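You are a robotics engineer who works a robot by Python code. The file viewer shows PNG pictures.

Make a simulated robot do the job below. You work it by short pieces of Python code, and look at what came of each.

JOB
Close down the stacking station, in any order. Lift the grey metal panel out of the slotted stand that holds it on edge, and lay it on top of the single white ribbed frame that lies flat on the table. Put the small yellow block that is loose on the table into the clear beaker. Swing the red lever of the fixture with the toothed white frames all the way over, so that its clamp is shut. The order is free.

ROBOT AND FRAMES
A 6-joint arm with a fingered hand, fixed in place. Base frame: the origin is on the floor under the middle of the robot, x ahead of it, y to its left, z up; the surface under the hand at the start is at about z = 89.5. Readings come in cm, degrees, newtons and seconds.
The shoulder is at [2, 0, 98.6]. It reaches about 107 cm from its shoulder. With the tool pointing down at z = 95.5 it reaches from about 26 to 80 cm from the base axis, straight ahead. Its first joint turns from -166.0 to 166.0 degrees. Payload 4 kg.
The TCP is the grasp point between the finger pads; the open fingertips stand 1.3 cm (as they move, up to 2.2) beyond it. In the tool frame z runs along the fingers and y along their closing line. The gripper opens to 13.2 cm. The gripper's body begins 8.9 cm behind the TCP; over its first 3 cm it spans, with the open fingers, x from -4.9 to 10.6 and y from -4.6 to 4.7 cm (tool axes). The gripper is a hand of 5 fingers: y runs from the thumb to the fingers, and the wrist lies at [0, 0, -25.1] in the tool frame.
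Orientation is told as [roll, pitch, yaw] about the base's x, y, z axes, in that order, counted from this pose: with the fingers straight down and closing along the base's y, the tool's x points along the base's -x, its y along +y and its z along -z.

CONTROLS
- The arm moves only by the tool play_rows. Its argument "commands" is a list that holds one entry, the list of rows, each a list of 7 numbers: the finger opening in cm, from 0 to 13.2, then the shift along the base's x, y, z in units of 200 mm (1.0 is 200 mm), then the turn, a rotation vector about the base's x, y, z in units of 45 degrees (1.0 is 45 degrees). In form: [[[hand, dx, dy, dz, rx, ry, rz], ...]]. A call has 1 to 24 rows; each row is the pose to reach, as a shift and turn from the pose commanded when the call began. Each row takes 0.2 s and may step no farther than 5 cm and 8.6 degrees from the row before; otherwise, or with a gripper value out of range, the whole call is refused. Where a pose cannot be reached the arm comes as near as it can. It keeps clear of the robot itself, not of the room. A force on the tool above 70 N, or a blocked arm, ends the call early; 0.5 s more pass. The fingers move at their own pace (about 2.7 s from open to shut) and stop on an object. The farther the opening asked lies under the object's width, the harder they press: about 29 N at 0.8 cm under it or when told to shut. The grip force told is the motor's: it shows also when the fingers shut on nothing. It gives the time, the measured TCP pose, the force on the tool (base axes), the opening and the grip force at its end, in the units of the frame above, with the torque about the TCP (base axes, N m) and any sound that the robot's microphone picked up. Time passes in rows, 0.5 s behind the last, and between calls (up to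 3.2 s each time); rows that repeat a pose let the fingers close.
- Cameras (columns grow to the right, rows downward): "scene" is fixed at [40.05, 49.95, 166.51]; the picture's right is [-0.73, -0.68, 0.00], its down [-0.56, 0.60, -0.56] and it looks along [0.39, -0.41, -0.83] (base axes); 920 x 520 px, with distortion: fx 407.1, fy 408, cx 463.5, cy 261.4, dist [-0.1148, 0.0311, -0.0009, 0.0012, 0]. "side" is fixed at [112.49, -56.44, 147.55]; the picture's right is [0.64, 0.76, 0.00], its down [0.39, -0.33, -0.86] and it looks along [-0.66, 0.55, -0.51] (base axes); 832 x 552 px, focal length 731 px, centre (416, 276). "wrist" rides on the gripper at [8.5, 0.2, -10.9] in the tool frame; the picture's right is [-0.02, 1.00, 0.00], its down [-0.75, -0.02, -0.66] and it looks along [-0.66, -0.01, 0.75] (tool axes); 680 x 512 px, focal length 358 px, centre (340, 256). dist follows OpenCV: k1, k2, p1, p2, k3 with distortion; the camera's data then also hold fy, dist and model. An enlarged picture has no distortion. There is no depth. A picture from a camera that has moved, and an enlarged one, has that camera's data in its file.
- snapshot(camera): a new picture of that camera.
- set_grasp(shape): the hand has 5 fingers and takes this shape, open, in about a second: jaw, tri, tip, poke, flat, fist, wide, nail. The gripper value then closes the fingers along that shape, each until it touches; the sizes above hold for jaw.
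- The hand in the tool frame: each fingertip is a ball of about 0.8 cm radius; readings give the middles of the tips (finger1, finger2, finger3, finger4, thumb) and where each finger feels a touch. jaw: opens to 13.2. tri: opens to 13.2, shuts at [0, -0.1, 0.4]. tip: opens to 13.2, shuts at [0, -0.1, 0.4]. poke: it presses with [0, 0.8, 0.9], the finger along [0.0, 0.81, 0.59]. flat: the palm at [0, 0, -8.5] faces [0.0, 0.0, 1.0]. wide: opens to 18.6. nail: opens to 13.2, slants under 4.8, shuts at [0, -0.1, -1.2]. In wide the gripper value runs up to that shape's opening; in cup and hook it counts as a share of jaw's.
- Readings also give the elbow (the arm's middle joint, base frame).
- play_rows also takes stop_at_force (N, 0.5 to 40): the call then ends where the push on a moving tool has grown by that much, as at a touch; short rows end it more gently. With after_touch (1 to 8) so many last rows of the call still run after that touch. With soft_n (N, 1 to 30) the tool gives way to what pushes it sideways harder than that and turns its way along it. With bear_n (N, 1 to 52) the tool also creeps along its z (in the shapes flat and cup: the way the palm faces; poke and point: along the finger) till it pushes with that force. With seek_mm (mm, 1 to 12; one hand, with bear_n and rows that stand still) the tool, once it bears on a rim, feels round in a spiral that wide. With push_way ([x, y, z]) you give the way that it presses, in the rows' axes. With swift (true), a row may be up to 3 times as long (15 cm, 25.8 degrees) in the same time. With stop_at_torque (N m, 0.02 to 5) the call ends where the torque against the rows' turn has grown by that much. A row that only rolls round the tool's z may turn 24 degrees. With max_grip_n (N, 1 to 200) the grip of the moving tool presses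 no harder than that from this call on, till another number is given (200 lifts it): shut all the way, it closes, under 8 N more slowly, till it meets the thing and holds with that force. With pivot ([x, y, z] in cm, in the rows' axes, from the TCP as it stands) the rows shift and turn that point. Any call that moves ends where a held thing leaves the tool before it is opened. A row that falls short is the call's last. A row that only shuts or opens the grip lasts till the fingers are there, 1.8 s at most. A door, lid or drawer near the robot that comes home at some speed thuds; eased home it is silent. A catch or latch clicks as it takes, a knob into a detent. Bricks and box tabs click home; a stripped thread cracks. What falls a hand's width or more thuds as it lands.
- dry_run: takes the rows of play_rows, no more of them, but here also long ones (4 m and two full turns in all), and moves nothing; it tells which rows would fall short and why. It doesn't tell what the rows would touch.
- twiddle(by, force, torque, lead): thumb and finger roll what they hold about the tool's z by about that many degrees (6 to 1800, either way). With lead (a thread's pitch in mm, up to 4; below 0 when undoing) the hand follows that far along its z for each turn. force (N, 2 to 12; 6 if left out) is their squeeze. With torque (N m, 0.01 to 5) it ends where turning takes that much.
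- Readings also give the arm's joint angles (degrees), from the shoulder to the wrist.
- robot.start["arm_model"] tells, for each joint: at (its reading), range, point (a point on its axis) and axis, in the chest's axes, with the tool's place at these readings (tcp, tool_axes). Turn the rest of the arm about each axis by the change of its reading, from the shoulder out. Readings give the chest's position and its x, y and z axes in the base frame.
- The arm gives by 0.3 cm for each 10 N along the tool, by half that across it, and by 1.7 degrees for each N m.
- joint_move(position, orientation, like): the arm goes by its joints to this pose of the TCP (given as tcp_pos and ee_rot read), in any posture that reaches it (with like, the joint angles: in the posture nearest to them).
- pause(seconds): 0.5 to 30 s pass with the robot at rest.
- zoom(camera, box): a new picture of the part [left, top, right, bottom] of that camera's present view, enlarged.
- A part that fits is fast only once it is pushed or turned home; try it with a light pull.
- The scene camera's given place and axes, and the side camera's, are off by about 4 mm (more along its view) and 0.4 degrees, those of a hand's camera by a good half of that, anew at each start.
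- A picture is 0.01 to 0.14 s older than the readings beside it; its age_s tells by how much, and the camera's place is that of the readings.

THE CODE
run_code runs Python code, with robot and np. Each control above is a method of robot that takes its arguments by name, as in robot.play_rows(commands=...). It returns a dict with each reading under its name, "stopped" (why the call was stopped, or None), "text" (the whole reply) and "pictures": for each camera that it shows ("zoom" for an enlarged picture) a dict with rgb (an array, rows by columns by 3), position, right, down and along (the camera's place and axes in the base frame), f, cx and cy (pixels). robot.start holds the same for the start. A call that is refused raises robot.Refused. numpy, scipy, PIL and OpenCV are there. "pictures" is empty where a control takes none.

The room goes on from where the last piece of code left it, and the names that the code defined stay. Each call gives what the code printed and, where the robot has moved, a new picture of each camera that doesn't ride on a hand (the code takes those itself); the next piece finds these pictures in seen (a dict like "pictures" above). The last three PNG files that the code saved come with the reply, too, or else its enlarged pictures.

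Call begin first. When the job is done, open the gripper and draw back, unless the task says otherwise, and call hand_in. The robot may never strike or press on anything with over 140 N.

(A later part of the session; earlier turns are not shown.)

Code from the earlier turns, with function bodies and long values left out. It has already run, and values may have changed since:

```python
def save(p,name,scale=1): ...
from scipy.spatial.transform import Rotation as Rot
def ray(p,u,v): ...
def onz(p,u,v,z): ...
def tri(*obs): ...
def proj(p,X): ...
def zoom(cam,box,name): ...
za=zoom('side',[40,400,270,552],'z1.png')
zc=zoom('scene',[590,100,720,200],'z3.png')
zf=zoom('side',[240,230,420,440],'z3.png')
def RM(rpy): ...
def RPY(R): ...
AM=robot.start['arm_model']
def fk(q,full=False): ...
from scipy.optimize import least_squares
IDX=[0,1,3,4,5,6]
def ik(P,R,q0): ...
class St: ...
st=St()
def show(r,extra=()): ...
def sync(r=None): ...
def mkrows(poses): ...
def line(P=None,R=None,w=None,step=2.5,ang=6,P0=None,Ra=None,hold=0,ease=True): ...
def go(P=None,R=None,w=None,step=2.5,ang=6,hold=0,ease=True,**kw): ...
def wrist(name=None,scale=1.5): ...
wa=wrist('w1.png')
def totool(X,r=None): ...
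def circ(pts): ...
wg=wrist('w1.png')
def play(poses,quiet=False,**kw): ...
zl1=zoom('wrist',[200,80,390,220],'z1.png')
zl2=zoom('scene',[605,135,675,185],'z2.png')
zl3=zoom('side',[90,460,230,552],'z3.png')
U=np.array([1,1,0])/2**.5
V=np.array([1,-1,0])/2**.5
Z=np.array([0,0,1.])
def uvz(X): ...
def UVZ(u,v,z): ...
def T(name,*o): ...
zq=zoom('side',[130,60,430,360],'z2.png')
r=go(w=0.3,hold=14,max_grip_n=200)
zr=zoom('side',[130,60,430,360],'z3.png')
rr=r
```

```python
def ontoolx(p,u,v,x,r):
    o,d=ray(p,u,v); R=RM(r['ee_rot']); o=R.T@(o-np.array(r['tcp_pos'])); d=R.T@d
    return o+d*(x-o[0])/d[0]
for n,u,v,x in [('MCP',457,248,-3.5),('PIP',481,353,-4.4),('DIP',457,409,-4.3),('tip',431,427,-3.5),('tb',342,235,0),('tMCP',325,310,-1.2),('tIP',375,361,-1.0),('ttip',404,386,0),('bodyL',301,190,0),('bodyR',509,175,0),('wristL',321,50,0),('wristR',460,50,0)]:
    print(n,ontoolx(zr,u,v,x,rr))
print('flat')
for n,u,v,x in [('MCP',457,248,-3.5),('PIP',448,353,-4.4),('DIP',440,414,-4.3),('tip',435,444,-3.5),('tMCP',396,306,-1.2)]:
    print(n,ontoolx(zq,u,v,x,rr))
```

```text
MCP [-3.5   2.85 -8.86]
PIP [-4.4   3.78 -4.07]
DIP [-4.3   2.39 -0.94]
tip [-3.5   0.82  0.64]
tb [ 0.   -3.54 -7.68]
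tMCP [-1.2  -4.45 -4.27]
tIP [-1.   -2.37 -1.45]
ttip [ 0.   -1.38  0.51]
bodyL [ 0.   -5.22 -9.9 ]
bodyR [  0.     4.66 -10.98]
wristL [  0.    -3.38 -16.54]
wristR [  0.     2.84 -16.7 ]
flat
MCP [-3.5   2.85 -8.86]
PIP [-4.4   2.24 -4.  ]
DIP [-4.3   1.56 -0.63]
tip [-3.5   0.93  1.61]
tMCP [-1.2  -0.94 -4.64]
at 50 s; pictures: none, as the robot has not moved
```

```python
def Rlev(alpha,beta=0):
    h=V*np.cos(np.radians(beta))-U*np.sin(np.radians(beta))
    z=h*np.sin(np.radians(alpha))-Z*np.cos(np.radians(alpha))
    x=U*np.cos(np.radians(beta))+V*np.sin(np.radians(beta))
    return np.c_[x,np.cross(z,x),z]
F4=np.array([-3.5,1.1,1.5])
def tipPose(u,v,z,R,pt=F4): return UVZ(u,v,z)-R@pt
q=st.last['joint angles']
for (u,v,z,a,b) in [(26,72,106,45,10),(26,74.7,92.5,45,10),(19.6,74.7,92.5,45,10),(18.5,74.7,98,45,10),(16,75,99.5,35,10),(11,75.3,99.5,20,10)]:
    R=Rlev(a,b);P=tipPose(u,v,z,R);q,e=ik(P,R,np.r_[q[:6],10]);print(P,RPY(R),q,round(e,2),uvz(fk(q,True)[2][5]))
r=robot.set_grasp(shape='flat'); st.last=r; print(r['width']); st.w=13.2
r=go([60,-25,112],RM([0,0,-135]),ang=8)
R=Rlev(45,10)
r=go(tipPose(26,73,103,R),R); print(r['fingertips'],r['joint angles'])
wh=wrist('w1.png')
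```

```text
[ 71.11 -29.01 106.28] [  45.    0. -145.] [ 9.32 32.28  0.   82.72 34.12 25.6  19.58] 0.0 [ 32.85  53.29 124.06]
[ 73.02 -30.92  92.78] [  45.    0. -145.] [11.22 42.33  0.   87.25 30.1  12.69 26.86] 0.0 [ 32.85  55.99 110.56]
[ 68.49 -35.45  92.78] [  45.    0. -145.] [16.81 38.93  0.   94.17 26.19  7.85 25.23] 0.0 [ 26.45  55.99 110.56]
[ 67.71 -36.23  98.28] [  45.    0. -145.] [17.76 34.6   0.   92.22 26.08 13.21 21.87] 0.0 [ 25.35  55.99 116.06]
[ 66.2  -38.27 100.1 ] [  35.    0. -145.] [22.57 34.26  0.   84.18 20.66 29.32 17.03] 0.0 [ 22.25  59.67 120.69]
[ 63.   -42.19 100.53] [  20.    0. -145.] [30.4  38.14  0.   70.81 13.37 51.98 12.67] 0.0 [ 16.21  65.92 124.16]
0.01
t 54.5 P [60.08, -24.81, 111.9] rot [-0.1, 0.3, -134.8] F [0.0, -0.9, -0.1] T [0.01, -0.01, 0.03] w 0.01 g 0.1 stop: None
    joints allow a turn about the tool's z of [190.0, -150.0]
t 55.4 P [62.53, -25.9, 110.57] rot [7.9, -0.5, -137.0] F [0.6, 0.5, -0.7] T [-0.02, 0.0, 0.04] w 0.01 g 0.0 stop: None
    out of reach, approached as far as the arm can row 3 (row 3: joint 4 at its end (1 is at the shoulder); short by 0.9 cm and 3.0 degrees)
    joints allow a turn about the tool's z of [220.0, -120.0]
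[[3.47, 0.94, 1.31], [1.19, 2.38, 1.62], [-1.18, 2.27, 1.57], [-3.45, 1.0, 1.4], [0.03, 1.72, 0.16]] [14.1, 44.0, 0.0, 40.1, 83.5, 85.2, -50.9]
at 55 s; pictures: scene, side, w1.png
```

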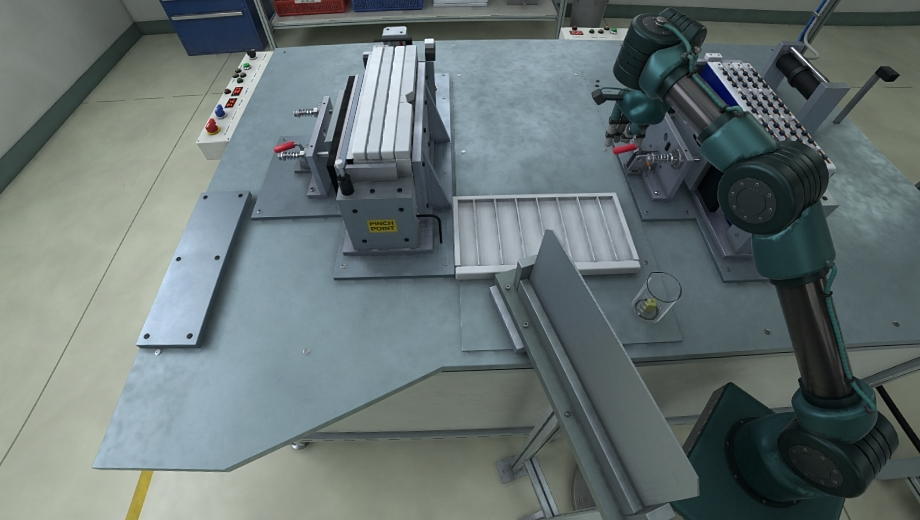

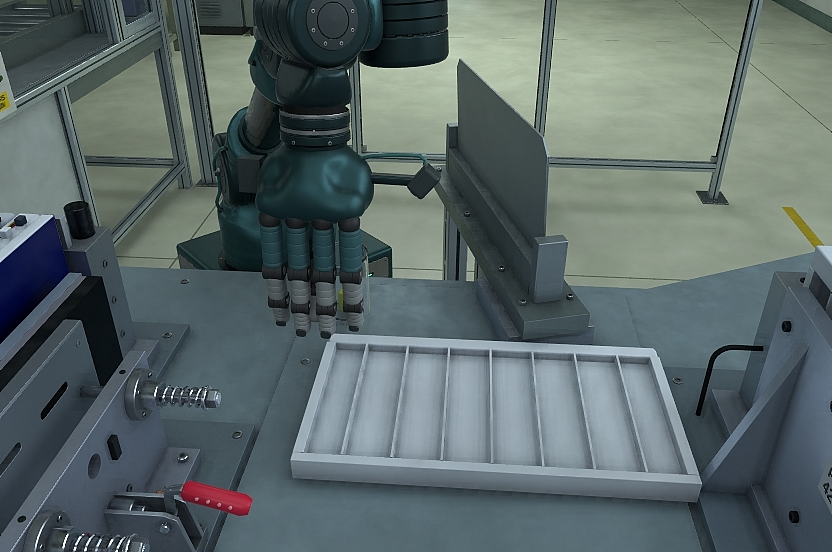

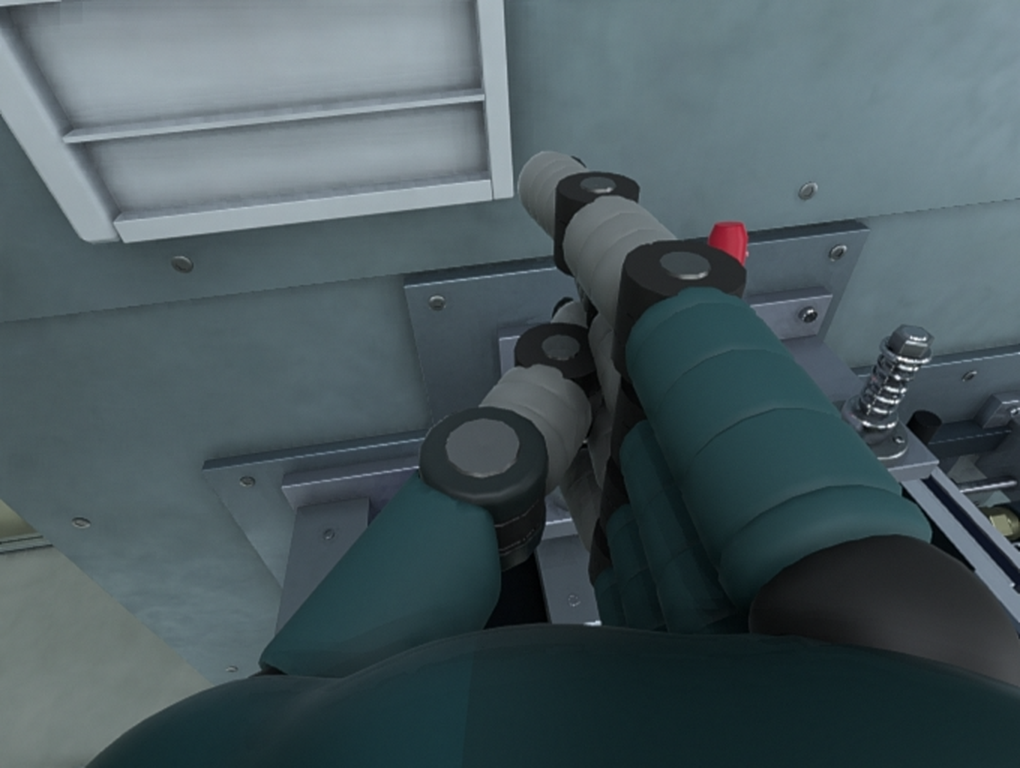

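```python
def jpath(qt,q0=None,step=2.5,ang=6,jstep=7):
    q0=np.array(st.last['joint angles'] if q0 is None else q0,float); qt=np.array(qt,float)
    ts=np.linspace(0,1,201); F=[fk(q0+(qt-q0)*t) for t in ts]
    c=[0]
    for a,b in zip(F[:-1],F[1:]):
        c.append(c[-1]+max(np.linalg.norm(a[0]-b[0])/step,np.degrees(Rot.from_matrix(a[1]@b[1].T).magnitude())/ang,np.abs(qt-q0).max()/200/jstep))
    n=int(np.ceil(c[-1])); tt=np.interp(np.arange(1,n+1)/n*c[-1],c,ts)
    return [(*fk(q0+(qt-q0)*t),st.w) for t in tt]
def checkpath(poses,q=None,every=1):
    q=st.last['joint angles'] if q is None else q
    for i,(P,R,w) in enumerate(poses):
        q,e=ik(P,R,q)
        if i%every==0 or e>.05 or i==len(poses)-1: print(i,P,RPY(R).round(0),q.round(0),round(e,2))
    return q
R=Rlev(45,10); Pt=tipPose(26,73,105,R); qt,e=ik(Pt,R,[9,32,0,82,34,25,19])
pp=jpath(qt); checkpath(pp)
print(robot.dry_run(commands=[mkrows(pp)])['text'])
```

```text
0 [ 62.   -27.65 109.98] [  10.   -5. -139.] [ 14.  43.   0.  44.  79.  80. -45.] 0.0
1 [ 61.84 -29.25 109.56] [  13.   -9. -141.] [ 13.  42.   0.  48.  74.  74. -38.] 0.0
2 [ 62.04 -30.67 109.23] [  16.  -13. -142.] [ 13.  41.   0.  51.  70.  69. -32.] 0.0
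3 [ 62.59 -31.85 108.93] [  20.  -15. -144.] [ 13.  40.   0.  55.  65.  63. -25.] 0.0
4 [ 63.45 -32.74 108.63] [  25.  -16. -146.] [ 12.  39.   0.  59.  61.  58. -19.] 0.0
5 [ 64.57 -33.28 108.28] [  29.  -16. -147.] [ 12.  38.   0.  63.  56.  52. -12.] 0.0
6 [ 65.9  -33.42 107.85] [  33.  -14. -147.] [11. 37.  0. 67. 52. 47. -6.] 0.0
7 [ 67.36 -33.15 107.33] [  37.  -12. -147.] [11. 37.  0. 70. 47. 41.  0.] 0.0
8 [ 68.89 -32.44 106.73] [  40.   -9. -147.] [11. 36.  0. 74. 43. 36.  7.] 0.0
9 [ 70.4  -31.29 106.03] [  43.   -5. -146.] [10. 35.  0. 78. 38. 31. 13.] 0.0
10 [ 71.82 -29.72 105.28] [  45.    0. -145.] [10. 34.  0. 82. 34. 25. 20.] 0.0
every row is in reach
fingertips at the last pose, as now bent (base frame): [[75.5, -28.9, 104.8], [74.2, -31.2, 105.6], [72.3, -32.6, 105.6], [69.8, -33.0, 104.9], [72.5, -30.8, 106.3]]
at 55 s; pictures: scene, side
```

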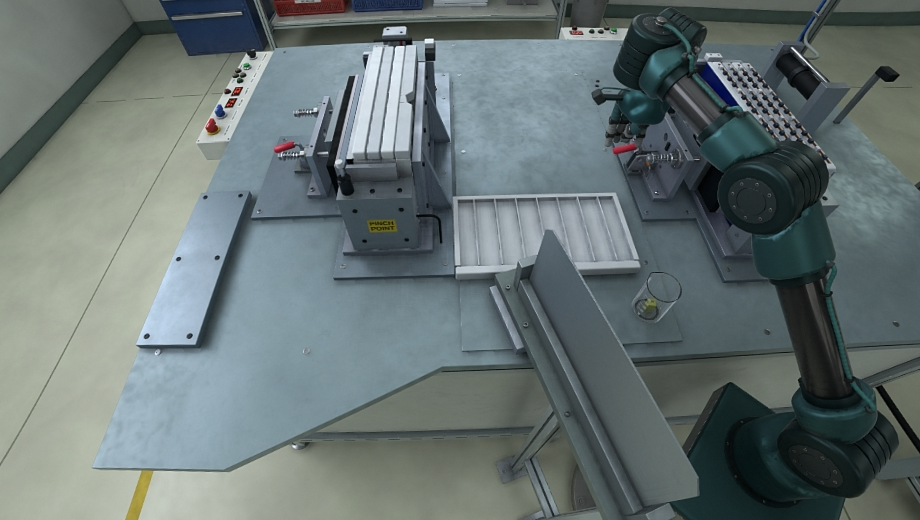

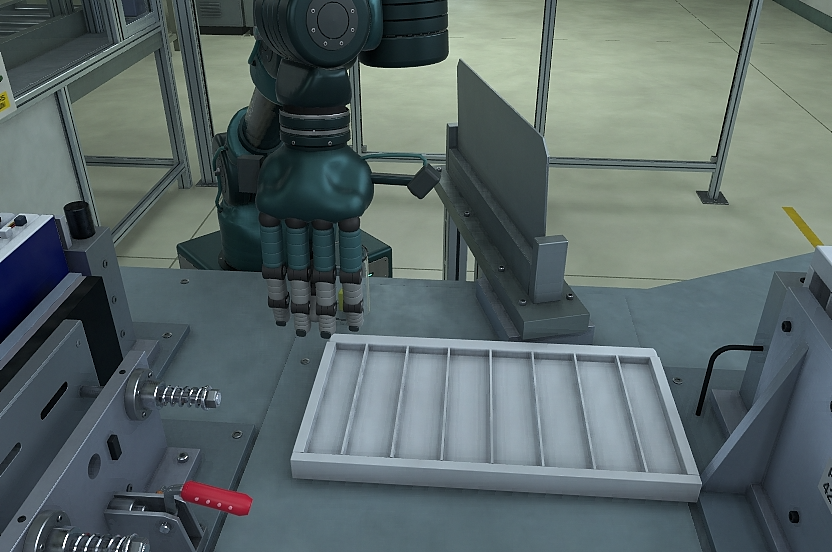

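```python
r=play(pp); print(r['joint angles'])
R=Rlev(45,10); F4=np.array([-3.45,1.0,1.4])
def tipPose(u,v,z,R,pt=None): return UVZ(u,v,z)-R@(F4 if pt is None else pt)
r=go(tipPose(24.5,74.7,92.8,R),R,step=1.5); print(r['joint angles'],r['fingertips'])
wh=wrist('w1.png'); z1=zoom('side',[130,380,400,552],'z1.png'); z2=zoom('scene',[570,100,700,210],'z2.png')
```

```text
t 58.2 P [73.31, -30.2, 106.0] rot [34.3, -8.0, -151.0] F [0.1, -0.6, 0.2] T [0.02, -0.02, -0.02] w 0.01 g 0.1 stop: None
    joints allow a turn about the tool's z of [150.0, -190.0]
[6.8, 61.8, 0.0, 15.5, 84.8, 58.3, -36.5]
t 61.1 P [73.32, -30.2, 105.98] rot [34.1, -7.9, -151.1] F [0.2, 0.1, 0.7] T [-0.02, 0.01, 0.01] w 0.01 g 0.1 stop: stopped in row 11: the arm was blocked; the commanded pose is now the measured one
    joints allow a turn about the tool's z of [200.0, -130.0]
    stops so far 1
    stopped in row 11 the arm was blocked; the commanded pose is now the measured one
[6.8, 61.9, 0.0, 15.4, 84.8, 58.3, -36.6] [[3.47, 0.94, 1.31], [1.19, 2.38, 1.62], [-1.18, 2.27, 1.57], [-3.45, 1.0, 1.4], [-0.04, 1.77, 0.21]]
at 61 s; pictures: scene, side, w1.png, z1.png, z2.png
```

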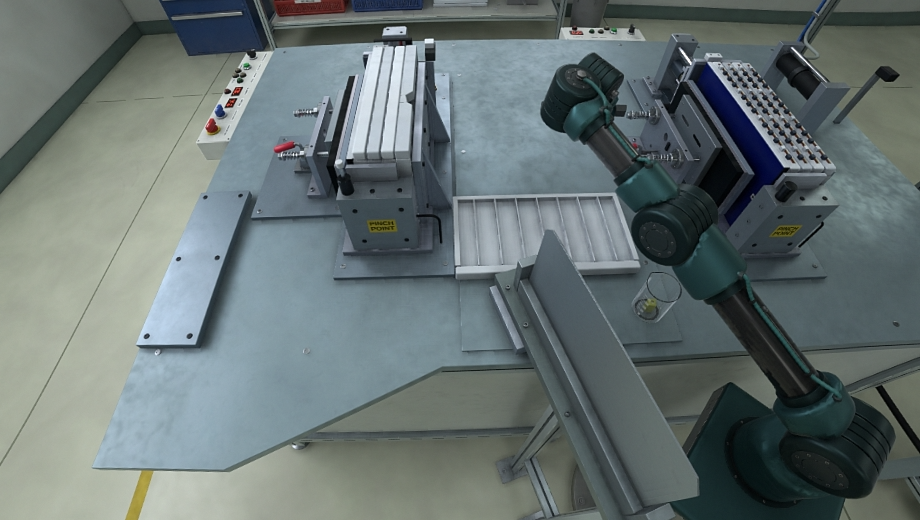

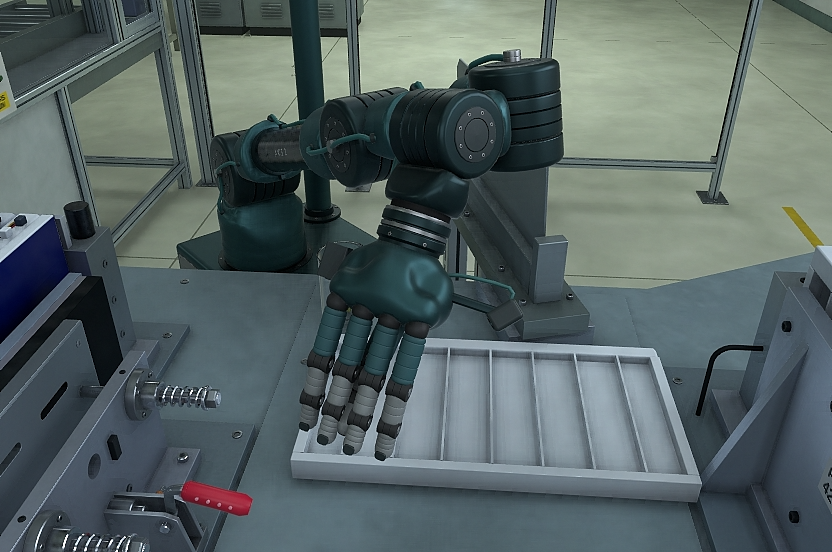

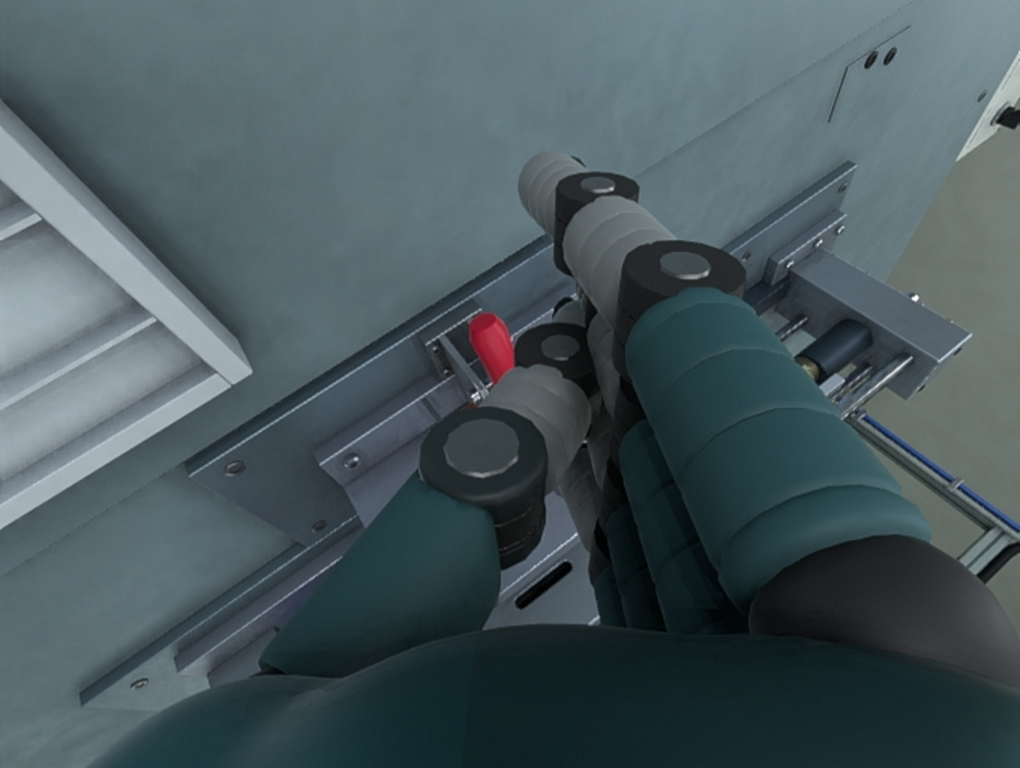

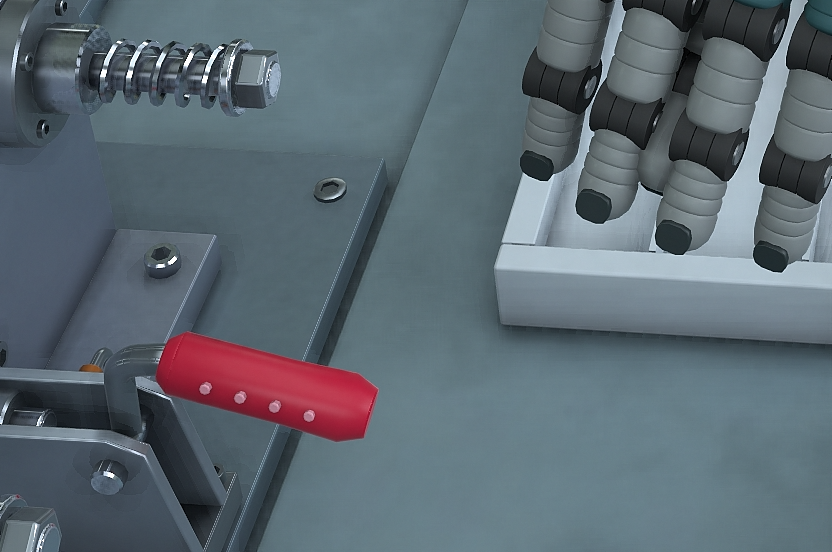

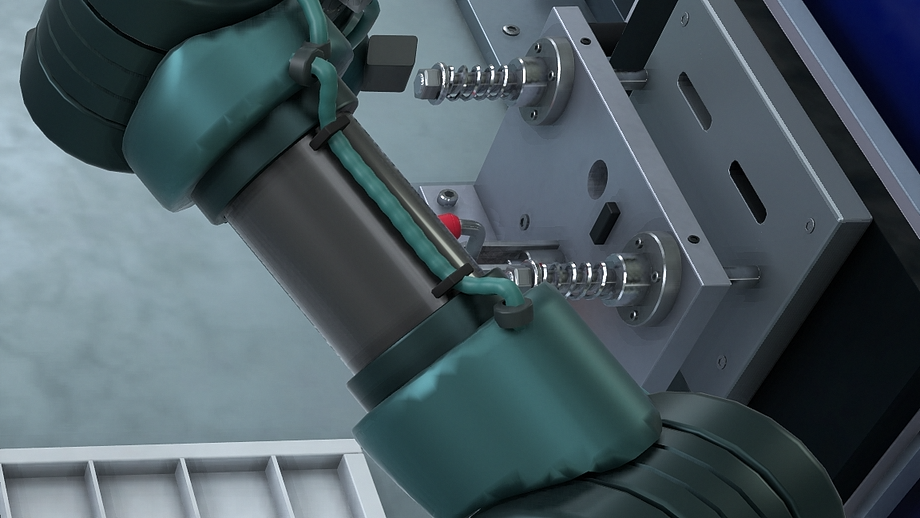

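```python
R=Rlev(45,10); Pt=tipPose(27,72,106,R); qt,e=ik(Pt,R,[9,32,0,82,34,25,19]); print(qt,e,Pt,RPY(R))
q0=np.array(st.last['joint angles'])
for t in np.linspace(0,1,9):
    P,Rr,pts=fk(q0+(qt-q0)*t,True); print(round(t,2),uvz(P),uvz(P+Rr@F4),RPY(Rr).round(0),pts[3],pts[5])
```

```text
[ 8.61 33.11  0.   81.22 34.84 26.32 19.44] 1.5519719518456268e-14 [ 71.86 -28.45 106.28] [  45.    0. -145.]
0.0 [ 30.5   73.19 105.97] [ 26.69  73.77 105.86] [  34.   -8. -151.] [ 43.72  -4.97 116.45] [ 69.05 -16.43 126.57]
0.12 [ 29.54  74.22 107.32] [ 25.73  74.77 107.42] [  37.  -10. -152.] [ 42.5   -4.99 119.06] [ 69.42 -16.61 127.12]
0.25 [ 28.93  75.04 108.39] [ 25.13  75.59 108.63] [  40.  -11. -152.] [ 41.13  -4.98 121.58] [ 69.46 -16.66 127.4 ]
0.38 [ 28.66  75.57 109.09] [ 24.86  76.17 109.42] [  42.  -12. -152.] [ 39.6   -4.93 124.01] [ 69.15 -16.57 127.41]
0.5 [ 28.68  75.73 109.38] [ 24.9   76.39 109.73] [  44.  -11. -151.] [ 37.92  -4.86 126.34] [ 68.46 -16.33 127.16]
0.62 [ 28.95  75.42 109.22] [ 25.18  76.17 109.52] [  45.  -10. -150.] [ 36.11  -4.75 128.56] [ 67.38 -15.94 126.67]
0.75 [ 29.42  74.56 108.63] [ 25.67  75.42 108.81] [  46.   -7. -148.] [ 34.16  -4.61 130.66] [ 65.89 -15.4  125.97]
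0.88 [ 30.02  73.08 107.63] [ 26.29  74.06 107.61] [  46.   -4. -147.] [ 32.09  -4.43 132.64] [ 63.98 -14.72 125.09]
1.0 [ 30.69  70.93 106.28] [ 27.  72. 106.] [  45.    0. -145.] [ 29.9   -4.22 134.48] [ 61.66 -13.89 124.06]
at 61 s; pictures: none, as the robot has not moved
```

```python
r=robot.joint_move(position=[float(x) for x in Pt],orientation=[float(x) for x in RPY(R)],like=[float(x) for x in qt]); st.last=r; show(r,['joint angles','fingertips'])
st.P=Pt.copy(); st.R=R.copy()
```

```text
t 64.0 P [74.23, -32.19, 108.92] rot [41.8, -9.5, -150.6] F [0.1, 0.5, 0.1] T [0.01, 0.0, -0.01] w 0.01 g 0.1 stop: None
    fingertips [[3.47, 0.94, 1.31], [1.19, 2.38, 1.62], [-1.18, 2.27, 1.57], [-3.45, 1.0, 1.4], [-0.04, 1.77, 0.21]]
    joint angles [6.5, 63.7, 0.0, 8.7, 84.8, 52.1, -40.5]
    stops so far 1
at 64 s; pictures: scene, side
```

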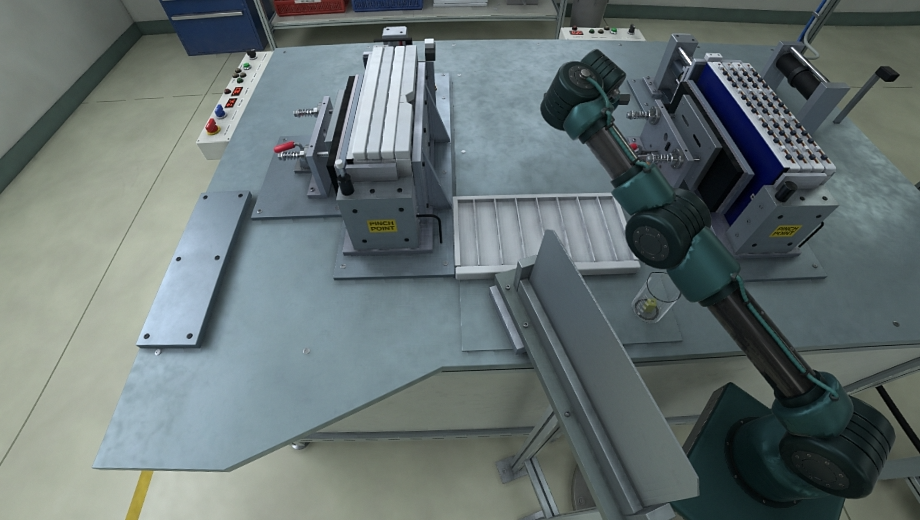

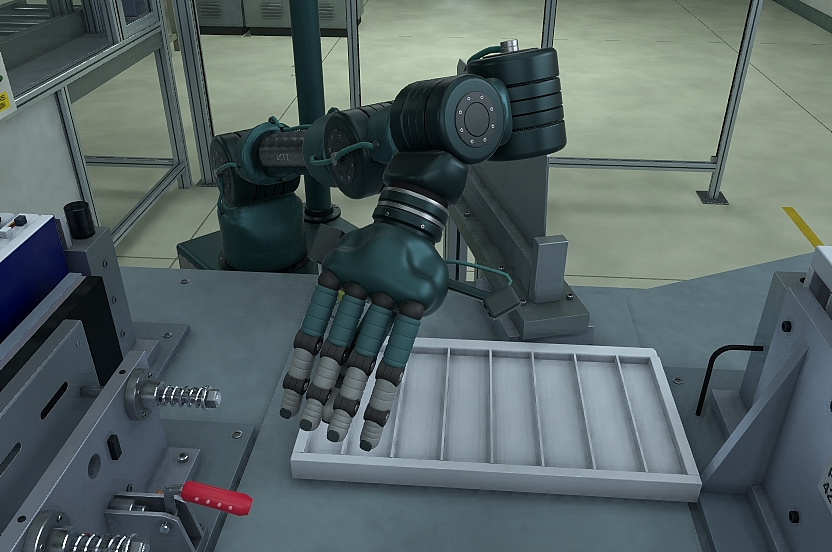

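```python
print(st.last['text']); sync()
def jac(q):
    q=np.array(q,float);P,R=fk(q);J=[]
    for i in IDX:
        d=q.copy();d[i]+=.01;p,r=fk(d);J.append(np.r_[(p-P)/np.radians(.01)/50,Rot.from_matrix(r@R.T).as_rotvec()/np.radians(.01)])
    return np.array(J).T
def det(q): return np.linalg.det(jac(q))
for n,q in [('start',AM['at']),('block',[28.1,24.4,0,91.8,0,63.8,-118.1]),('far',[30.7,49.8,0,16.1,0,113.5,-77.5]),('stuck1',[14.1,44,0,40.1,83.5,85.2,-50.9]),('stuck2',[6.8,61.9,0,15.4,84.8,58.3,-36.6]),('now',st.last['joint angles']),('target',qt)]:
    print(n,round(det(q),4))
qv,e=ik(np.array([60,-25,112.]),RM([0,0,-135]),[23,30,0,55,0,90,20]);print(qv,det(qv))
print('det over j5 (cols) and j4 (rows), j6=60')
for j4 in (10,30,50,70,90):
    print(j4,[round(det([10,45,0,j4,j5,60,0]),3) for j5 in (0,20,40,60,70,80,84)])
print('j6=100')
for j4 in (10,30,50,70,90):
    print(j4,[round(det([10,45,0,j4,j5,100,0]),3) for j5 in (0,20,40,60,70,80,84)])
```

```text
time_s: 64.0
tcp_pos: [74.23, -32.19, 108.92]
ee_rot: [41.8, -9.5, -150.6]
contact_force: [0.1, 0.5, 0.1]
ft_torque: [0.01, 0.0, -0.01]
width: 0.01
grasp_force: 0.1
shape: flat
fingertips: [[3.47, 0.94, 1.31], [1.19, 2.38, 1.62], [-1.18, 2.27, 1.57], [-3.45, 1.0, 1.4], [-0.04, 1.77, 0.21]]
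joint angles: [6.5, 63.7, 0.0, 8.7, 84.8, 52.1, -40.5]
elbow: [44.4, -4.65, 115.1]
chest position: [-0.02, 0.01, 98.58]
chest axes: [[1.0, 0.0, 0.0], [0.0, 1.0, 0.0], [0.0, 0.0, 1.0]]
stops so far: 1
start 0.042
block -0.3218
far 0.0287
stuck1 0.1275
stuck2 0.159
now 0.1956
target -0.5861
[23.32 31.58  0.   61.81 -0.01 86.61 21.69] -0.0377453830971705
det over j5 (cols) and j4 (rows), j6=60
10 [np.float64(0.008), np.float64(0.026), np.float64(0.071), np.float64(0.123), np.float64(0.143), np.float64(0.157), np.float64(0.16)]
30 [np.float64(-0.118), np.float64(-0.099), np.float64(-0.051), np.float64(0.006), np.float64(0.03), np.float64(0.048), np.float64(0.054)]
50 [np.float64(-0.261), np.float64(-0.243), np.float64(-0.194), np.float64(-0.135), np.float64(-0.108), np.float64(-0.086), np.float64(-0.079)]
70 [np.float64(-0.379), np.float64(-0.362), np.float64(-0.317), np.float64(-0.26), np.float64(-0.233), np.float64(-0.209), np.float64(-0.2)]
90 [np.float64(-0.434), np.float64(-0.42), np.float64(-0.384), np.float64(-0.335), np.float64(-0.31), np.float64(-0.287), np.float64(-0.279)]
j6=100
10 [np.float64(-0.005), np.float64(0.015), np.float64(0.064), np.float64(0.12), np.float64(0.142), np.float64(0.156), np.float64(0.159)]
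30 [np.float64(0.053), np.float64(0.07), np.float64(0.115), np.float64(0.164), np.float64(0.182), np.float64(0.194), np.float64(0.195)]
50 [np.float64(0.083), np.float64(0.098), np.float64(0.135), np.float64(0.176), np.float64(0.19), np.float64(0.199), np.float64(0.2)]
70 [np.float64(0.08), np.float64(0.092), np.float64(0.12), np.float64(0.151), np.float64(0.163), np.float64(0.169), np.float64(0.169)]
90 [np.float64(0.052), np.float64(0.06), np.float64(0.079), np.float64(0.101), np.float64(0.108), np.float64(0.113), np.float64(0.113)]
at 64 s; pictures: none, as the robot has not moved
```

```python
def checkpath(poses,q=None,every=1):
    q=st.last['joint angles'] if q is None else q
    for i,(P,R,w) in enumerate(poses):
        q,e=ik(P,R,q)
        if i%every==0 or e>.05 or i==len(poses)-1: print(i,P,RPY(R).round(0),q.round(0),round(e,2),'det',round(det(q),3))
    return q
qm,e=ik(np.array([64,-24,116.]),RM([0,0,-135]),[20,45,0,30,0,105,20]); print(qm,e,det(qm))
q0=np.array(st.last['joint angles']); 
print([round(float(det(q0+(qm-q0)*t)),3) for t in np.linspace(0,1,11)])
pp=jpath(qm,jstep=5); checkpath(pp,every=2)
for P in ([58,-22,106],[55,-22,104]): print(ik(np.array(P,float),RM([0,0,-135]),[20,30,0,70,0,70,20]))
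```

```text
[21.16 39.28  0.   41.18  0.01 99.54 23.83] 8.097695086070757e-12 0.07155436769852766
[0.196, 0.168, 0.135, 0.101, 0.069, 0.041, 0.023, 0.016, 0.022, 0.041, 0.072]
0 [ 75.45 -32.19 109.63] [  41.   -7. -148.] [  7.  62.   0.  11.  80.  55. -37.] 0.0 det 0.18
2 [ 77.21 -31.8  110.76] [  38.   -2. -145.] [  9.  59.   0.  14.  70.  60. -29.] 0.0 det 0.143
4 [ 78.06 -30.91 111.67] [  34.    1. -142.] [ 11.  57.   0.  18.  60.  66. -22.] 0.0 det 0.103
6 [ 77.95 -29.68 112.43] [  29.    4. -139.] [ 13.  54.   0.  22.  50.  72. -14.] 0.0 det 0.065
8 [ 76.86 -28.28 113.07] [  24.    6. -137.] [14. 51.  0. 26. 40. 77. -6.] 0.0 det 0.035
10 [ 74.82 -26.86 113.68] [  18.    6. -136.] [16. 48.  0. 30. 30. 83.  1.] 0.0 det 0.018
12 [ 71.91 -25.6  114.32] [  12.    6. -136.] [18. 45.  0. 34. 20. 88.  9.] 0.0 det 0.018
14 [ 68.26 -24.61 115.08] [   6.    4. -135.] [19. 42.  0. 37. 10. 94. 16.] 0.0 det 0.037
16 [ 64. -24. 116.] [   0.    0. -135.] [ 21.  39.   0.  41.   0. 100.  24.] 0.0 det 0.072
(array([21.45, 27.66,  0.  , 78.15,  0.  , 74.18, 23.55]), np.float64(5.088326654135547e-14))
(array([22.54, 24.6 ,  0.  , 86.53,  0.  , 68.86, 22.45]), np.float64(2.8027533899289047e-12))
at 64 s; pictures: none, as the robot has not moved
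```

```python
qvia=np.array([12,52,0,24,55,85,-15.])
pp=jpath(qvia,jstep=5)+jpath(qm,q0=qvia,jstep=5); checkpath(pp,every=3)
r=play(pp); print(r['joint angles'])
if abs(r['joint angles'][4])<8:
    r=go([64,-24,116],RM([0,0,-135]),hold=2); print(r['joint angles'])
    r=go([57,-22,105],step=2); print(r['joint angles'],det(r['joint angles']))
```

```text
0 [ 75.26 -31.42 109.21] [  39.   -6. -148.] [  7.  62.   0.  11.  81.  57. -37.] 0.0 det 0.181
3 [ 76.33 -28.25 109.98] [  29.    2. -143.] [ 10.  57.   0.  17.  68.  71. -26.] 0.0 det 0.14
6 [ 74.35 -24.26 111.11] [  16.    8. -141.] [ 12.  52.   0.  24.  55.  85. -15.] 0.0 det 0.113
9 [ 72.88 -24.21 112.66] [  11.    7. -139.] [14. 49.  0. 29. 40. 89. -4.] 0.0 det 0.073
12 [ 70.32 -24.03 113.99] [   7.    6. -138.] [17. 45.  0. 33. 25. 93.  6.] 0.0 det 0.051
15 [ 66.79 -23.93 115.21] [   3.    3. -136.] [19. 42.  0. 38. 10. 97. 17.] 0.0 det 0.055
17 [ 64. -24. 116.] [   0.    0. -135.] [ 21.  39.   0.  41.   0. 100.  24.] 0.0 det 0.072
t 68.0 P [61.91, -20.25, 113.67] rot [2.1, 9.8, -137.0] F [-0.7, -0.4, 0.0] T [0.0, 0.0, 0.02] w 0.01 g 0.1 stop: None
    joints allow a turn about the tool's z of [110.0, -230.0]
    stops so far 1
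[13.9, 40.5, 0.0, 41.7, 84.9, 97.0, -51.1]
at 68 s; pictures: scene, side
```

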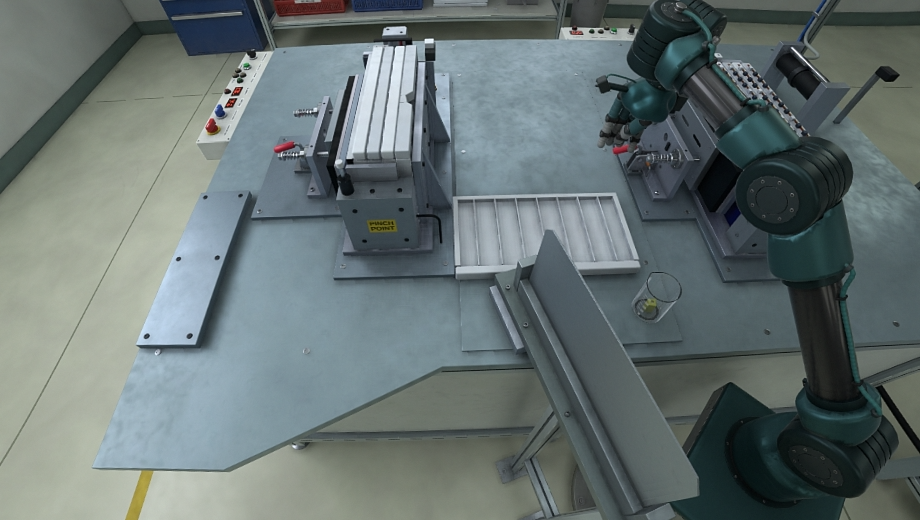

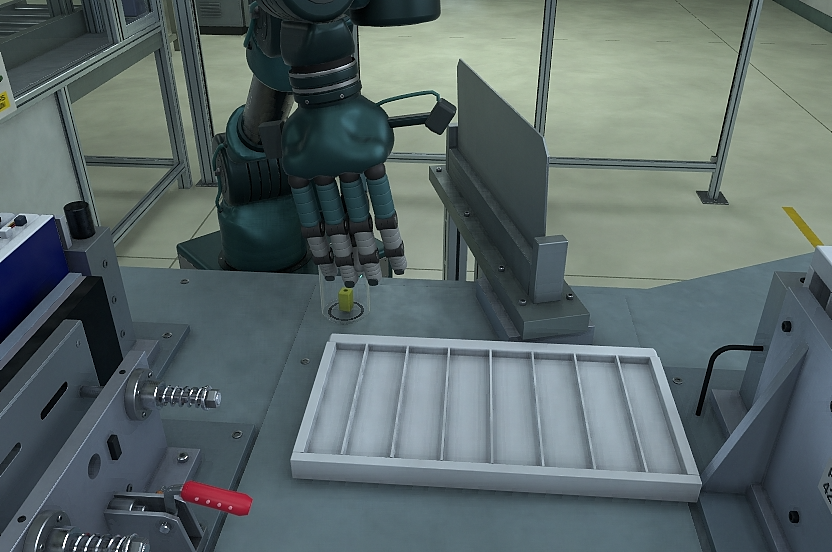

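```python
Ps=np.array([74.23,-32.19,108.92]);Rs=RM([41.8,-9.5,-150.6])
st.P=Pt+(st.P-Ps); st.R=st.R@Rs.T@R; print('cmd',st.P,RPY(st.R))
qvia=np.array([18,40,0,40,40,103,-10.])
pp=jpath(qvia,jstep=5); checkpath(pp,every=2)
r=play(pp); print(r['joint angles'])
```

```text
cmd [ 61.63 -20.26 113.36] [   3.46   10.81 -137.14]
0 [ 62.21 -20.55 113.86] [   2.   10. -137.] [ 14.  40.   0.  42.  80.  98. -47.] 0.0 det 0.181
2 [ 62.76 -20.94 114.37] [   0.   10. -137.] [ 15.  40.   0.  41.  70.  99. -37.] 0.0 det 0.178
4 [ 63.11 -21.24 114.86] [  -1.   10. -137.] [ 16.  40.   0.  41.  60. 100. -28.] 0.0 det 0.169
6 [ 63.23 -21.49 115.34] [  -3.    9. -137.] [ 17.  40.   0.  40.  50. 102. -19.] 0.0 det 0.156
8 [ 63.14 -21.73 115.8 ] [  -4.    7. -138.] [ 18.  40.   0.  40.  40. 103. -10.] 0.0 det 0.142
t 68.6 P [61.91, -20.44, 113.73] rot [2.1, 10.2, -137.1] F [0.0, 0.0, -0.2] T [-0.01, 0.03, 0.01] w 0.01 g 0.0 stop: None
    out of reach, approached as far as the arm can row 1 (row 1: the arm can't take that pose from this posture; short by 0.4 cm and 1.0 degrees)
    joints allow a turn about the tool's z of [100.0, -260.0]
    stops so far 1
[14.1, 40.5, 0.0, 41.4, 84.8, 97.4, -51.1]
at 69 s; pictures: scene, side
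```

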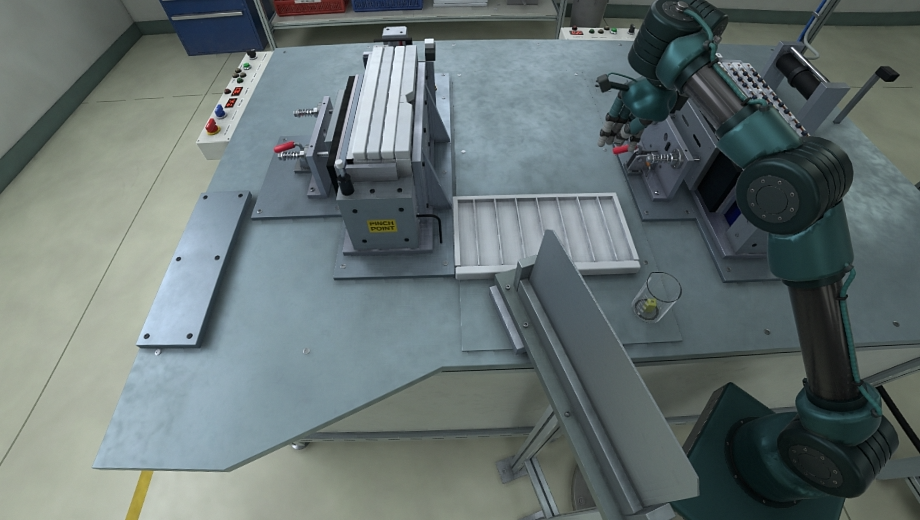

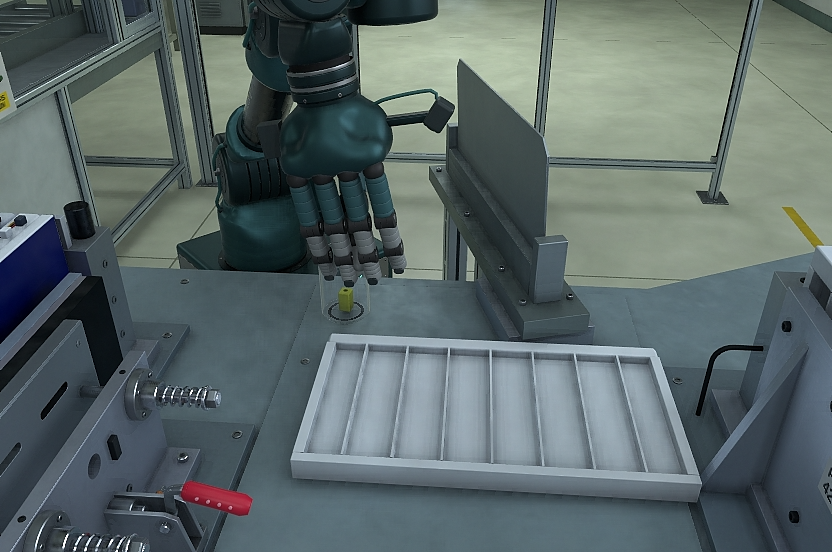

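```python
q0=np.array(st.last['joint angles']); print(fk(q0)[0],RPY(fk(q0)[1]),st.P,RPY(st.R))
print(np.linalg.svd(jac(q0))[1])
for name,qv,js in [('a',[18,40,0,40,40,103,-10.],5),('a slow',[16,40,0,41,65,100,-32.],1.5),('b',[14,38,0,45,70,112,-40.],4),('c',[14,35,0,60,80,60,-45.],4),('d',[22,36,0,45,0,110,22.],8),('e',[14,40.5,0,41.4,70,97.4,-51.],3)]:
    pp=jpath(qv,jstep=js)[:24]
    print(name,len(pp),robot.dry_run(commands=[mkrows(pp)])['text'][:600],'\n')
```

```text
[ 61.91 -20.36 113.78] [   2.16   10.22 -137.09] [ 61.91 -20.44 113.73] [   2.1   10.2 -137.1]
[1.98 1.95 1.21 0.71 0.55 0.1 ]
a 9 would fall short: row 1, 2, 3, 4, 5, 6, 7, 8, 9 (row 1: the arm can't take that pose from this posture; short by 0.4 cm and 1.0 degrees; another posture of the arm reaches the last pose)
fingertips at the last pose, as now bent (base frame): [[66.4, -19.8, 114.7], [65.7, -22.4, 114.1], [63.9, -24.0, 113.8], [61.3, -24.6, 113.8], [64.4, -23.0, 115.4]] 

a slow 14 would fall short: row 4, 5, 6, 7, 8, 9, 10, 11, 12, 13, 14 (row 4: the arm can't take that pose from this posture; short by 0.4 cm and 1.0 degrees; another posture of the arm reaches the last pose)
fingertips at the last pose, as now bent (base frame): [[66.1, -19.4, 114.1], [65.4, -21.9, 113.5], [63.6, -23.5, 113.0], [61.0, -24.0, 112.8], [64.0, -22.5, 114.6]] 

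b 4 would fall short: row 1, 2, 3, 4 (row 1: the arm can't take that pose from this posture; short by 1.6 cm and 3.0 degrees; another posture of the arm reaches the last pose)
fingertips at the last pose, as now bent (base frame): [[63.9, -11.4, 115.6], [63.4, -13.8, 114.5], [61.8, -15.4, 113.8], [59.3, -16.2, 113.5], [62.1, -14.7, 115.5]] 

c 10 every row is in reach
fingertips at the last pose, as now bent (base frame): [[56.9, -33.5, 110.7], [56.2, -35.8, 111.9], [54.5, -37.2, 112.8], [52.0, -37.5, 113.6], [55.2, -35.5, 113.4]] 

d 11 would fall short: row 1, 2, 3, 4, 5, 6, 7, 8, 9, 10, 11 (row 1: the arm can't take that pose from this posture; short by 0.5 cm and 1.0 degrees; another posture of the arm reaches the last pose)
fingertips at the last pose, as now bent (base frame): [[60.3, -20.4, 116.1], [59.7, -23.0, 115.8], [58.0, -24.7, 115.9], [55.6, -25.5, 116.5], [58.7, -23.6, 117.3]] 

e 5 would fall short: row 2, 3, 4, 5 (row 2: the arm can't take that pose from this posture; short by 0.5 cm and 3.0 degrees; another posture of the arm reaches the last pose)
fingertips at the last pose, as now bent (base frame): [[66.1, -17.7, 113.1], [66.0, -20.3, 112.6], [64.8, -22.3, 112.3], [62.4, -23.6, 112.1], [64.8, -21.2, 113.8]]
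at 69 s; pictures: scene, side
```

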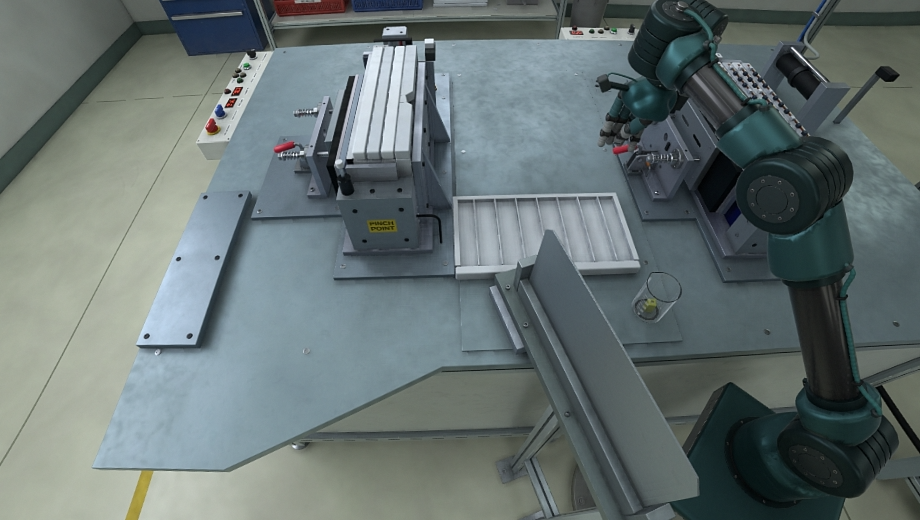

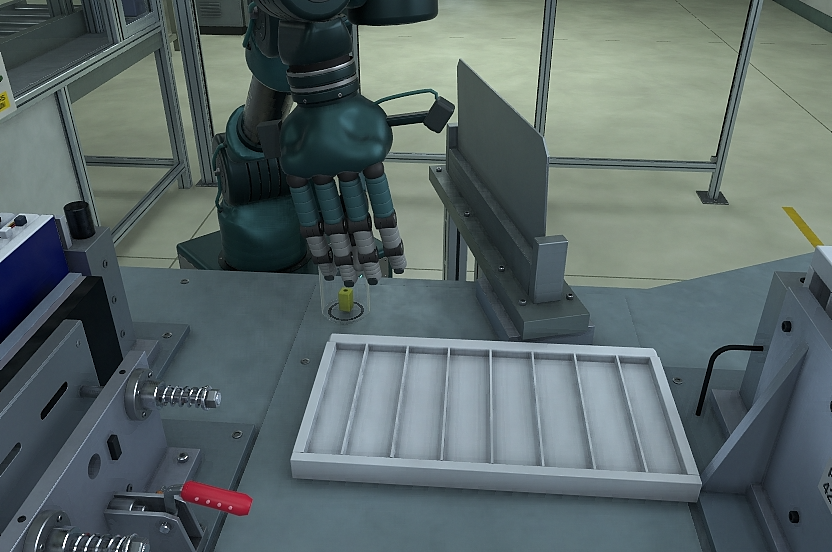

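```python
def allik(P,R,n=40,wide=False):
    rng=np.random.default_rng(0);S=[]
    for k in range(n):
        q0=np.array([-np.degrees(np.arctan2(P[1],P[0])),rng.uniform(10,70),0,rng.uniform(5,110),rng.uniform(-84,84),rng.uniform(-20,114),rng.uniform(-150,150)])
        q,e=ik(P,R,q0)
        if e<.02 and not any(np.abs(q-s).max()<2 for s in S): S.append(q)
    return S
for s in allik(*fk([14.1,40.5,0,41.4,83.8,97.4,-51.1])): print(s,round(det(s),3))
print()
for s in allik(*fk([18,40,0,40,40,103,-10.])): print(s,round(det(s),3))
print()
for s in allik(np.array([64,-24,116.]),RM([0,0,-135])): print(s,round(det(s),3))
print()
for s in allik(np.array([44.7,-18.6,124.4]),RM([0,0,0])): print(s,round(det(s),3))
```

```text
[ 14.1  40.5   0.   41.4  83.8  97.4 -51.1] 0.181

[ 18.  40.   0.  40.  40. 103. -10.] 0.142

[21.16 39.28  0.   41.18  0.01 99.54 23.83] 0.072

[  23.54    9.19    0.     76.51    0.02   94.29 -113.55] 0.041
at 69 s; pictures: none, as the robot has not moved
```

```python
P,Rr=st.P,st.R
for j5 in (-84,-60,-30,0,30,60,84):
    lo=np.array([-164,-84,2,-115,-172.]);hi=np.array([164,118,147,115,172.])
    def f(x):
        q=np.array([x[0],x[1],0,x[2],j5,x[3],x[4]]);p,r=fk(q);return np.r_[p-P,20*Rot.from_matrix(r@Rr.T).as_rotvec()]
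    s=least_squares(f,[15,40,45,90,20-j5],bounds=(lo,hi)); print(j5,s.x,round(np.linalg.norm(s.fun[:3]),2),round(np.degrees(np.linalg.norm(s.fun[3:])/20),1))
def dr(name,pp): print(name,len(pp),robot.dry_run(commands=[mkrows(pp)])['text'].split('\n')[0][:400])
dr('same',[(st.P,st.R,st.w)])
for P in ([64,-24,116],[57,-22,105],[50,-20,104],[45,-18,124],[52,-20,130]):
    dr(str(P),line(P,RM([0,0,-135]),ease=False))
    dr(str(P)+' one',[(np.array(P,float),RM([0,0,-135]),st.w)])
```

```text
-84 [ 30.13  38.58  46.17  80.75 101.67] 0.23 1.2
-60 [29.04 33.46 56.39 79.62 78.28] 0.03 0.2
-30 [25.33 27.72 66.79 76.29 51.91] 0.25 2.5
0 [18.75 27.27 66.74 79.25 29.01] 0.1 8.0
30 [15.64 34.73 51.92 92.85  1.66] 1.12 8.8
60 [ 14.85  38.68  44.59  97.39 -27.4 ] 0.84 4.4
84 [ 14.19  40.51  41.47  97.44 -50.4 ] 0.02 0.1
same 1 every row is in reach
[64, -24, 116] 2 would fall short: row 1, 2 (row 1: the arm can't take that pose from this posture; short by 2.2 cm and 5.0 degrees; another posture of the arm reaches the last pose)
[64, -24, 116] one 1 would fall short: row 1 (row 1: the arm can't take that pose from this posture; short by 4.6 cm and 10.0 degrees; another posture of the arm reaches the last pose)
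[57, -22, 105] 5 every row is in reach
[57, -22, 105] one 1 every row is in reach
[50, -20, 104] 7 every row is in reach
[50, -20, 104] one 1 every row is in reach
[45, -18, 124] 8 would fall short: row 3, 4, 5, 6, 7, 8 (row 3: the arm can't take that pose from this posture; short by 1.2 cm and 1.0 degrees; another posture of the arm reaches the last pose)
[45, -18, 124] one 1 would fall short: row 1 (row 1: the arm can't take that pose from this posture; short by 13.6 cm and 7.0 degrees; another posture of the arm reaches the last pose)
[52, -20, 130] 8 would fall short: row 1, 2, 3, 4, 5, 6, 7, 8 (row 1: the arm can't take that pose from this posture; short by 1.8 cm and 1.0 degrees; another posture of the arm reaches the last pose)
[52, -20, 130] one 1 would fall short: row 1 (row 1: the arm can't take that pose from this posture; short by 18.5 cm and 10.0 degrees; another posture of the arm reaches the last pose)
at 69 s; pictures: scene, side
```

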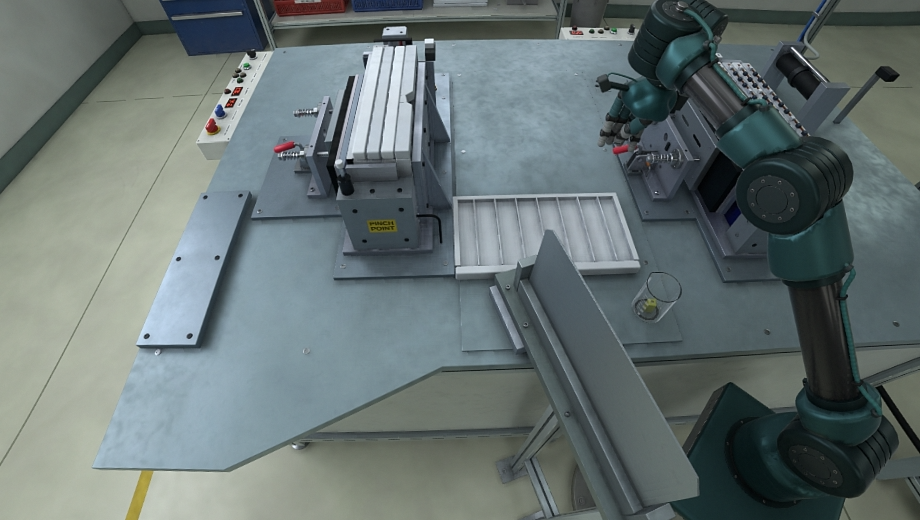

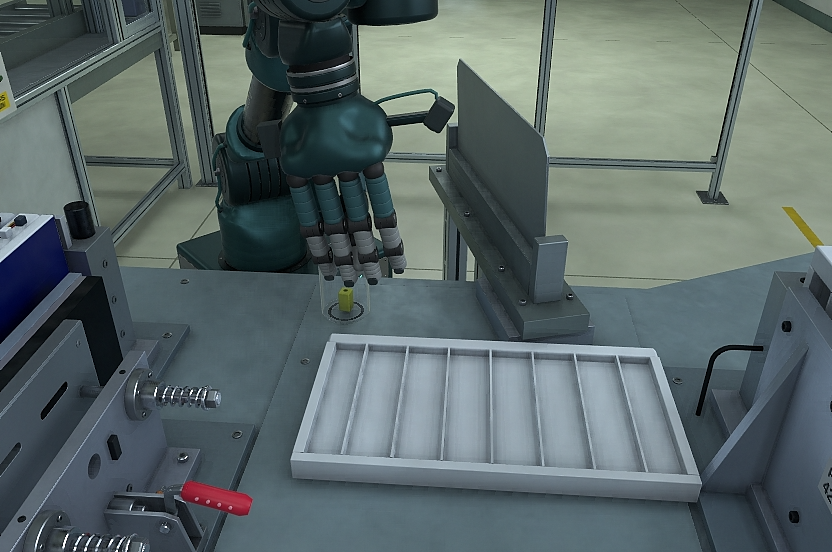

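```python
def jmove(P,R,like):
    r=robot.joint_move(position=[float(x) for x in P],orientation=[float(x) for x in RPY(R)],like=[float(x) for x in like]); st.last=r; show(r,['joint angles'])
    st.P=np.array(P,float); st.R=R.copy(); return r
Pm=np.array([62,-22,120.]);Rm=RM([0,0,-135])
qm,e=ik(Pm,Rm,[20,45,0,30,0,105,20]); print(qm,e)
q0=np.array(st.last['joint angles']); print([round(float(det(q0+(qm-q0)*t)),3) for t in np.linspace(0,1,11)])
print([fk(q0+(qm-q0)*t)[0].round(1) for t in np.linspace(0,1,5)])
r=jmove(Pm,Rm,qm)
```

```text
[ 20.14  36.15   0.    40.45   0.01 103.4   24.85] 1.511332679633775e-14
[0.181, 0.179, 0.172, 0.16, 0.147, 0.132, 0.118, 0.106, 0.097, 0.093, 0.094]
[array([ 61.9, -20.4, 113.8]), array([ 62.9, -21.2, 115.4]), array([ 63.2, -21.6, 117.1]), array([ 62.9, -21.8, 118.6]), array([ 62., -22., 120.])]
t 70.7 P [61.93, -22.09, 119.91] rot [0.0, 0.0, -135.2] F [-0.1, 0.4, 0.4] T [-0.03, 0.01, 0.02] w 0.01 g 0.1 stop: None
    joint angles [20.2, 36.1, 0.0, 40.5, -0.2, 103.4, 25.2]
    stops so far 1
at 71 s; pictures: scene, side
```

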